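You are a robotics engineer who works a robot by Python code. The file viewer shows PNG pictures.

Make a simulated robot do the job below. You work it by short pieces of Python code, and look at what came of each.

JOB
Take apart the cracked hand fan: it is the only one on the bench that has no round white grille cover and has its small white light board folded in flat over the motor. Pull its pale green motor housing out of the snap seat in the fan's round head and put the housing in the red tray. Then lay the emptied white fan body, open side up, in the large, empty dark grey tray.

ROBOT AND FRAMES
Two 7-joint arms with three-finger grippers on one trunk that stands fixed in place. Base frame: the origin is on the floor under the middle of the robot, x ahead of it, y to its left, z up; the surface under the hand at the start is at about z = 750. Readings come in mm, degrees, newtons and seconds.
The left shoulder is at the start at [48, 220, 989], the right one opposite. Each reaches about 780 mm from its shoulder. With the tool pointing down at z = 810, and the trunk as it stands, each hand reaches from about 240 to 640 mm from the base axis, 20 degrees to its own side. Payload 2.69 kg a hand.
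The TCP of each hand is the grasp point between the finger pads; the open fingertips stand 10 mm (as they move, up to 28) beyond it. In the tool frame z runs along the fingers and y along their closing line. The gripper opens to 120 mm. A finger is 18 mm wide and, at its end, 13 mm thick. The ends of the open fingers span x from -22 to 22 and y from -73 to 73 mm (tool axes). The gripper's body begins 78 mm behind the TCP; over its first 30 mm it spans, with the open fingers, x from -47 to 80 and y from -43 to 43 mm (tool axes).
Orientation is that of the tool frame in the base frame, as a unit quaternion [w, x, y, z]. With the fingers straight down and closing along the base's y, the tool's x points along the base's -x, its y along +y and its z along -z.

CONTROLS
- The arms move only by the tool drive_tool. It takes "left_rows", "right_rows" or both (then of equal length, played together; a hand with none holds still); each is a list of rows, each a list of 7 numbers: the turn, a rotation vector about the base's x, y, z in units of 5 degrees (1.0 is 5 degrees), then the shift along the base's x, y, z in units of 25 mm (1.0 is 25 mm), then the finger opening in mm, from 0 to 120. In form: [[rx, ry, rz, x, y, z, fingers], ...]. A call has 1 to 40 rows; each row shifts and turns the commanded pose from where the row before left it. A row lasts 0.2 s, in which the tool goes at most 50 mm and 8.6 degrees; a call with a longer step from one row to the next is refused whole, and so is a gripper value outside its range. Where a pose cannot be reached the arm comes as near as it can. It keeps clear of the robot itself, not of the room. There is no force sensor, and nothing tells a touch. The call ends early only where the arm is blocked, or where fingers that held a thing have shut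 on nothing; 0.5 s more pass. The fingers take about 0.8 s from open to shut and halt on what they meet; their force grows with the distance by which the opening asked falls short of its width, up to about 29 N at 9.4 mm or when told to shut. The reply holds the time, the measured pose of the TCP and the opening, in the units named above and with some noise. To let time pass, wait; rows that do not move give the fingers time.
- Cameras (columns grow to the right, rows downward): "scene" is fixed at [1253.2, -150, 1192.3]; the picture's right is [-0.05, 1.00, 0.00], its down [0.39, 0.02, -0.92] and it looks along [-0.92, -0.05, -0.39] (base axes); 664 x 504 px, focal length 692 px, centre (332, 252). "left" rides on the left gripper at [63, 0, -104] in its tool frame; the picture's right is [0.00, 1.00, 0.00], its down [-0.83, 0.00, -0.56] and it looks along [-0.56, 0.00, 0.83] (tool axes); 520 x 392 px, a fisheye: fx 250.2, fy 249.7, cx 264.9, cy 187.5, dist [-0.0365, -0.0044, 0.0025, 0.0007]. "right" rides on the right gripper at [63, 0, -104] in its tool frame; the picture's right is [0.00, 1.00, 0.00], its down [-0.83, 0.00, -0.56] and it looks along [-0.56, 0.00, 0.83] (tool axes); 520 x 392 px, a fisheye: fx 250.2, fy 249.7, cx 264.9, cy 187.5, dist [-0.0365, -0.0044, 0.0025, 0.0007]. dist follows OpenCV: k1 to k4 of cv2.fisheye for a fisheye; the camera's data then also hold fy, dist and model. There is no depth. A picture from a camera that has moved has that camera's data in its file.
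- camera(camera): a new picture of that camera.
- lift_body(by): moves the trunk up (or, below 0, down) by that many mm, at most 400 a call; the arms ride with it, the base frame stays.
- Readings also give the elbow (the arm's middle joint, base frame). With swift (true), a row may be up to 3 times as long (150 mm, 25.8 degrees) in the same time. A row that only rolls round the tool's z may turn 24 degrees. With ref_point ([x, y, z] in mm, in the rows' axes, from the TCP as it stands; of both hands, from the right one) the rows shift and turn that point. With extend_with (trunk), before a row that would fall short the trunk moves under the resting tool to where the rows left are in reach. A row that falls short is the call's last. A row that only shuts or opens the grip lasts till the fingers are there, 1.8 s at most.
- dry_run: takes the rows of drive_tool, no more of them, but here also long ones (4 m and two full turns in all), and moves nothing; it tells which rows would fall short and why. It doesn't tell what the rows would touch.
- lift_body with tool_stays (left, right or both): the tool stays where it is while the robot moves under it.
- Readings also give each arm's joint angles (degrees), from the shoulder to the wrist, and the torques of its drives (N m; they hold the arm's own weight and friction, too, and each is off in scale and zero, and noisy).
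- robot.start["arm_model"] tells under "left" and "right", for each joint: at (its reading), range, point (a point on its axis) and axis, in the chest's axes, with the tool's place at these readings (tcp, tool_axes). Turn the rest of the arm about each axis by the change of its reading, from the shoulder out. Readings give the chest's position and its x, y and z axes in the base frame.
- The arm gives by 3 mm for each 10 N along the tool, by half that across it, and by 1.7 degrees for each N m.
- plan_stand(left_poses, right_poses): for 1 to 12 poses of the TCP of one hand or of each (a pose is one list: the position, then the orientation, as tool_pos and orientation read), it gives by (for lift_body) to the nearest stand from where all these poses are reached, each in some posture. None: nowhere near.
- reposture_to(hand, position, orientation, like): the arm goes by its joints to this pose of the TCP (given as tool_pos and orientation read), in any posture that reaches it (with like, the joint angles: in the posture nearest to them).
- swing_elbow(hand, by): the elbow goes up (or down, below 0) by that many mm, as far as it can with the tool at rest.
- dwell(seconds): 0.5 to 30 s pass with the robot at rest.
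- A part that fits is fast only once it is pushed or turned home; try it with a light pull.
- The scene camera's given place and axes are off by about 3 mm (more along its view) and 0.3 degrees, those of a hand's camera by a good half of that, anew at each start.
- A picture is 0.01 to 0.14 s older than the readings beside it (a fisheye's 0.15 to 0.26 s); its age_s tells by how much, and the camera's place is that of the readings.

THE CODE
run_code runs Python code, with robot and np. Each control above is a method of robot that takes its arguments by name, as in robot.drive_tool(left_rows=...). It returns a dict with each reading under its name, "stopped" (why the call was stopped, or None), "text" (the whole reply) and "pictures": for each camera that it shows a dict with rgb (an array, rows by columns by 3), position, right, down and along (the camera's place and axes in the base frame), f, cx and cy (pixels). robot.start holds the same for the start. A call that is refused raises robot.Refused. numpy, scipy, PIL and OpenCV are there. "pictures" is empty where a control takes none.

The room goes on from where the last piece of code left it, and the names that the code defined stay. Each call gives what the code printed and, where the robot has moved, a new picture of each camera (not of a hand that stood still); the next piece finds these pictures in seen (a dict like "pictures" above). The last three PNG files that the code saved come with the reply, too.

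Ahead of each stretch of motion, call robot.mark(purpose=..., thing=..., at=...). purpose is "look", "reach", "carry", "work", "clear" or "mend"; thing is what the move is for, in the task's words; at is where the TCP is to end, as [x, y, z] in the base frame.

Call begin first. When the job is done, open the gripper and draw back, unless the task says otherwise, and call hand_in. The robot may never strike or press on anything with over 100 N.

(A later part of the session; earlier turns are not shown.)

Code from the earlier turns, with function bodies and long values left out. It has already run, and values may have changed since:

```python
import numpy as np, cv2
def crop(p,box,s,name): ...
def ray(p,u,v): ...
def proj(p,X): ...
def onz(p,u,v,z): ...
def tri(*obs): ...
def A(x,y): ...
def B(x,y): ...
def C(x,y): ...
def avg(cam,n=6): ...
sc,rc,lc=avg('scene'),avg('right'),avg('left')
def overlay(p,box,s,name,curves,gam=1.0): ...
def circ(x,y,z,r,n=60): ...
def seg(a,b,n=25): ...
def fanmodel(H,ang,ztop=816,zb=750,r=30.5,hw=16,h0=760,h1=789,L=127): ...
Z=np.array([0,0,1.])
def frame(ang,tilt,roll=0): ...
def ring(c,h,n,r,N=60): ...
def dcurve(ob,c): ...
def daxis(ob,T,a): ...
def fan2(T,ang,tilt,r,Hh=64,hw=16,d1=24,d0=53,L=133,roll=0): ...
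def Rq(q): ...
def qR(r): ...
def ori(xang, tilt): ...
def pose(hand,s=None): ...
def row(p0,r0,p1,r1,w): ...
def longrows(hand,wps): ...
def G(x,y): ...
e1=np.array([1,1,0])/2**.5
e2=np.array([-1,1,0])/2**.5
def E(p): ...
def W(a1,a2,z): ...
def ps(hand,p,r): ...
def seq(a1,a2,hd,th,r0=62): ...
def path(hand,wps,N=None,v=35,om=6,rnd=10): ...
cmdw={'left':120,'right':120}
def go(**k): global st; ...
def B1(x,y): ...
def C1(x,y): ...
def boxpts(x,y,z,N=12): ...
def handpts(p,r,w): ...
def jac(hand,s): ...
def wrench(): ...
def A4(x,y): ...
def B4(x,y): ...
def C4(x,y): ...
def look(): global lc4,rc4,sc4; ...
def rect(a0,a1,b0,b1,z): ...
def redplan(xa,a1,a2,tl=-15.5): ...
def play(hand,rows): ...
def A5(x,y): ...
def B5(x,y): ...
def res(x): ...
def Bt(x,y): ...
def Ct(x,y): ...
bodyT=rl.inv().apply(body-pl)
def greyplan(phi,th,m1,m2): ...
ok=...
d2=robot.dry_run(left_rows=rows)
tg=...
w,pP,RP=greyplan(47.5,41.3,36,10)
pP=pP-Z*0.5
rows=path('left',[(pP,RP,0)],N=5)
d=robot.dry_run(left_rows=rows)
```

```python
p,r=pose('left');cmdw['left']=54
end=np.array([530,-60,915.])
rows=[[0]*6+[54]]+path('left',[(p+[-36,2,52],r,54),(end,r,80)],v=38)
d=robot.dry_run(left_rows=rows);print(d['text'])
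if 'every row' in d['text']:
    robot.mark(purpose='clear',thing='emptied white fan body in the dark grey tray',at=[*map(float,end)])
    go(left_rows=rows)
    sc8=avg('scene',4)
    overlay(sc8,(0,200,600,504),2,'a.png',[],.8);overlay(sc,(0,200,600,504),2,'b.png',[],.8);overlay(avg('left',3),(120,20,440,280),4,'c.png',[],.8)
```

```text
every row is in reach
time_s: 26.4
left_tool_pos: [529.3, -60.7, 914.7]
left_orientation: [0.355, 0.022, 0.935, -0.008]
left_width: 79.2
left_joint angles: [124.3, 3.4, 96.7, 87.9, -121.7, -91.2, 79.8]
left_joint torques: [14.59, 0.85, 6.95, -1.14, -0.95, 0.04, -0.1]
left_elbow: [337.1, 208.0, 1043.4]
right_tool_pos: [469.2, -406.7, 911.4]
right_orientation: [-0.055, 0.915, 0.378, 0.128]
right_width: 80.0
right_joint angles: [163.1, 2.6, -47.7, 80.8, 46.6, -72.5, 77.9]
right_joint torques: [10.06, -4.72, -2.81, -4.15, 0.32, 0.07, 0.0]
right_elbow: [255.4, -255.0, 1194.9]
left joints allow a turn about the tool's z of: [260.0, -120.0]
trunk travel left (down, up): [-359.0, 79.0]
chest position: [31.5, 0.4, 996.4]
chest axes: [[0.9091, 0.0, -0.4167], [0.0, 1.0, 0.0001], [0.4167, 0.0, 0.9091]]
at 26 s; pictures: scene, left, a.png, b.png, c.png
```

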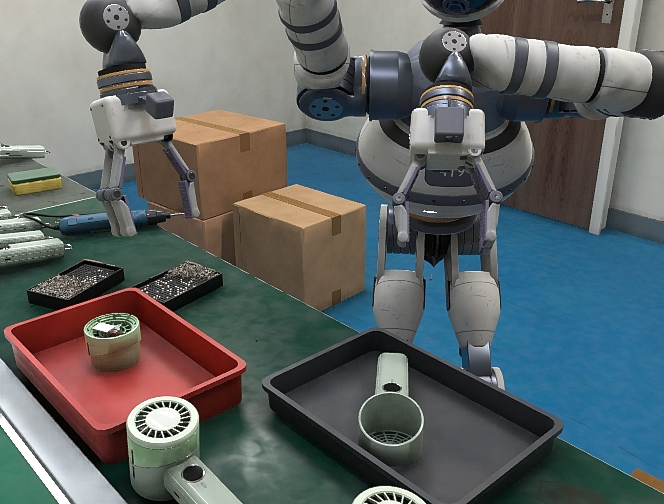

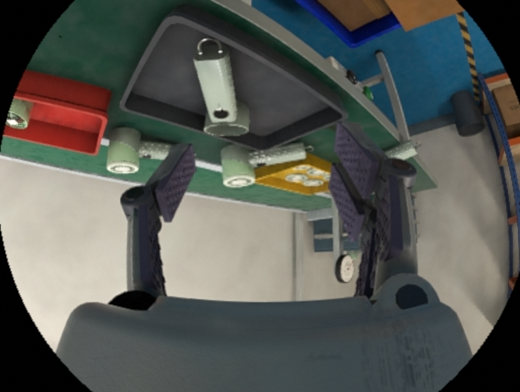

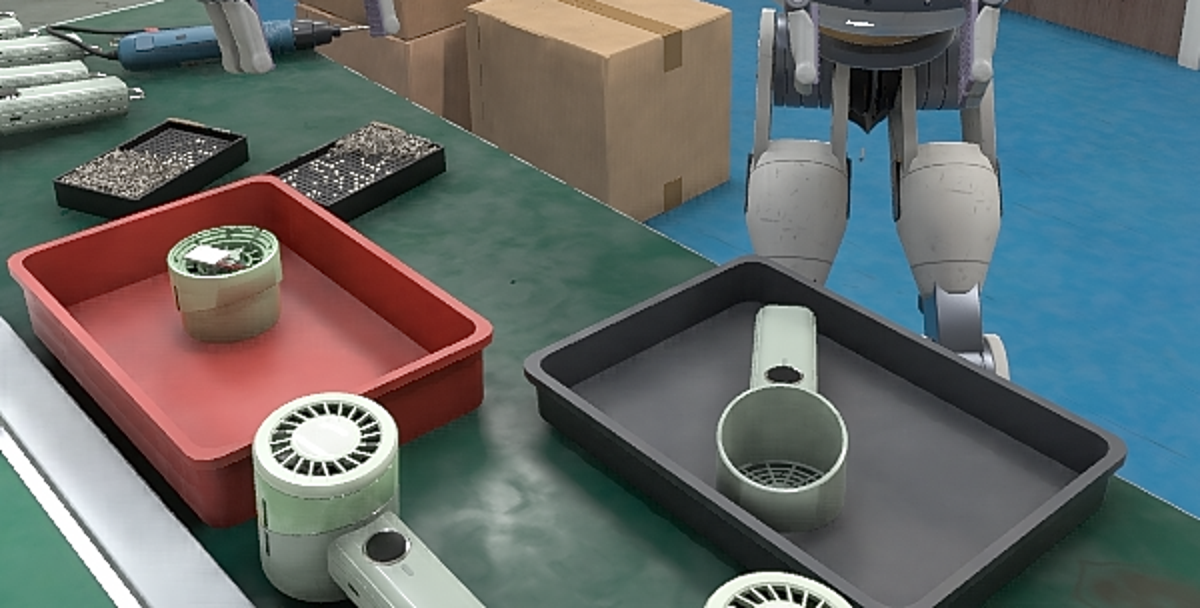

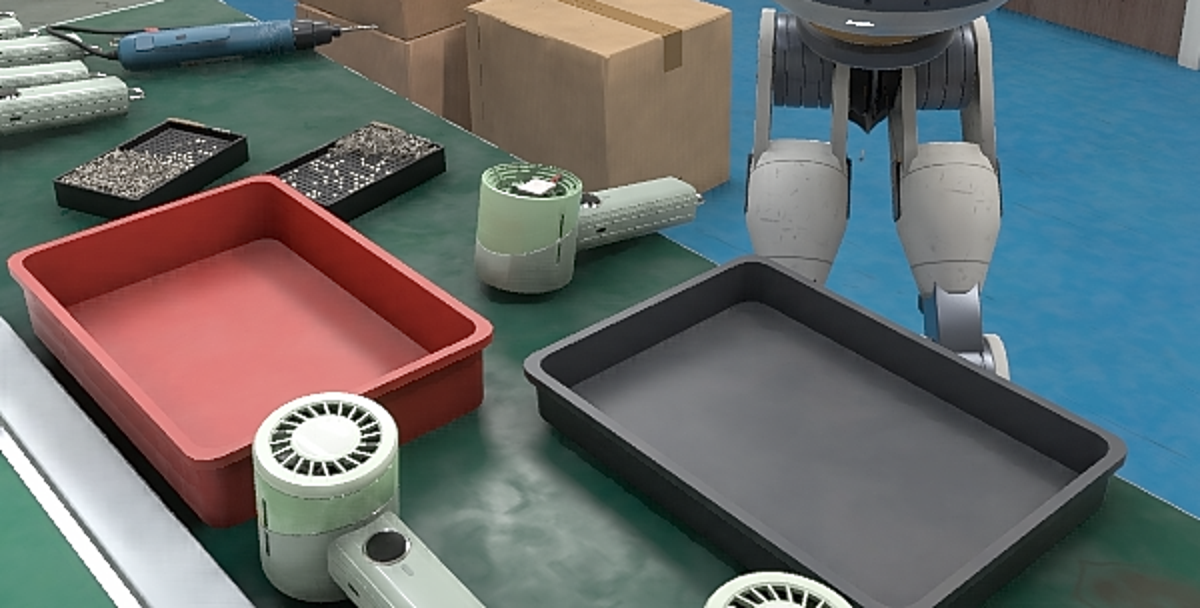

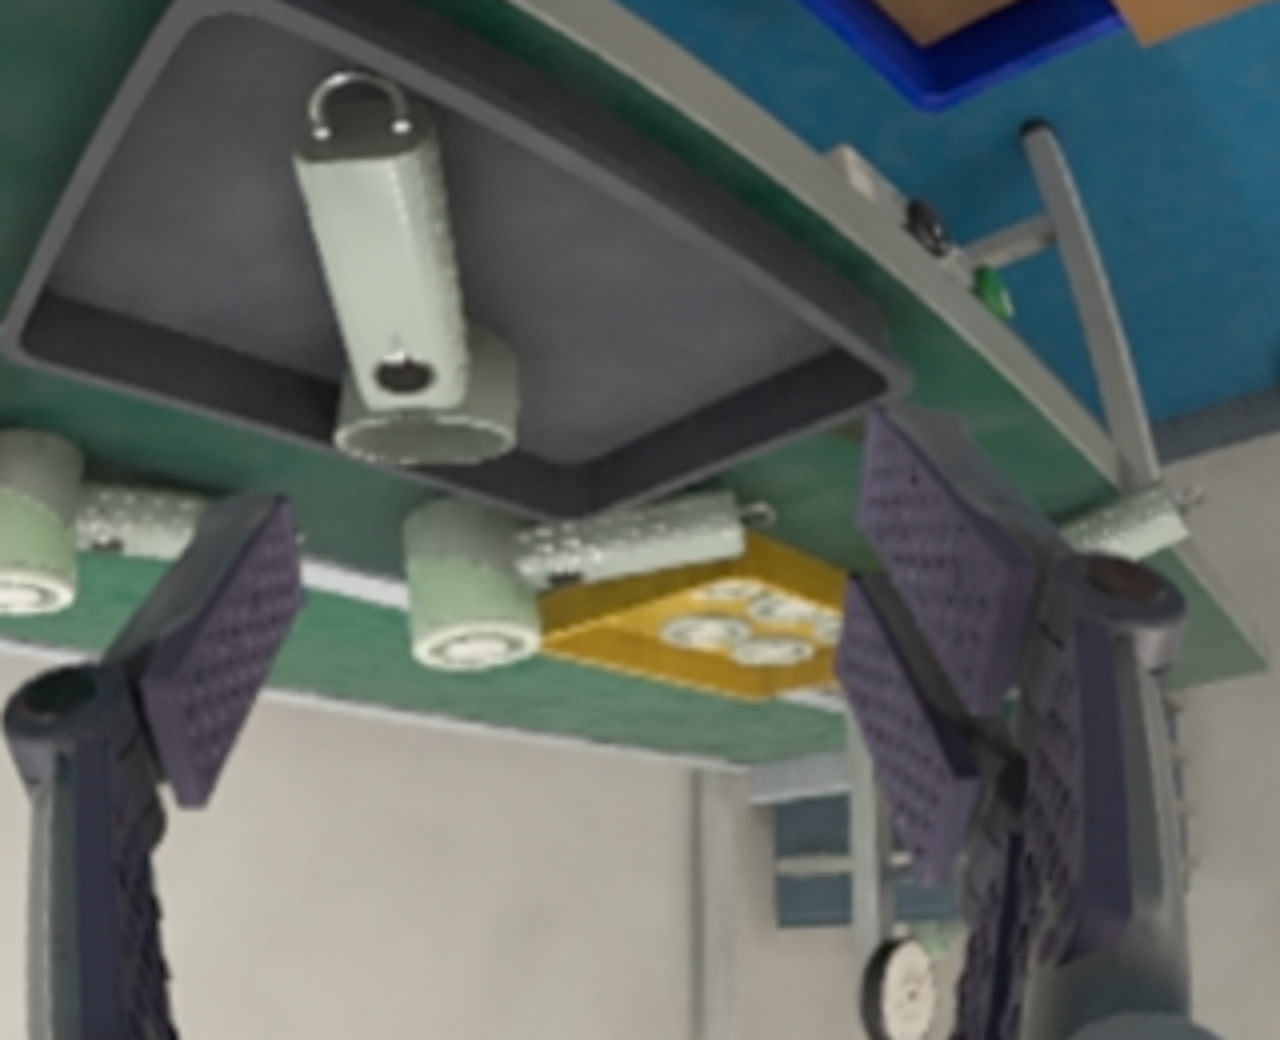

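Request:
hand_in()

```text
Handed in.
```

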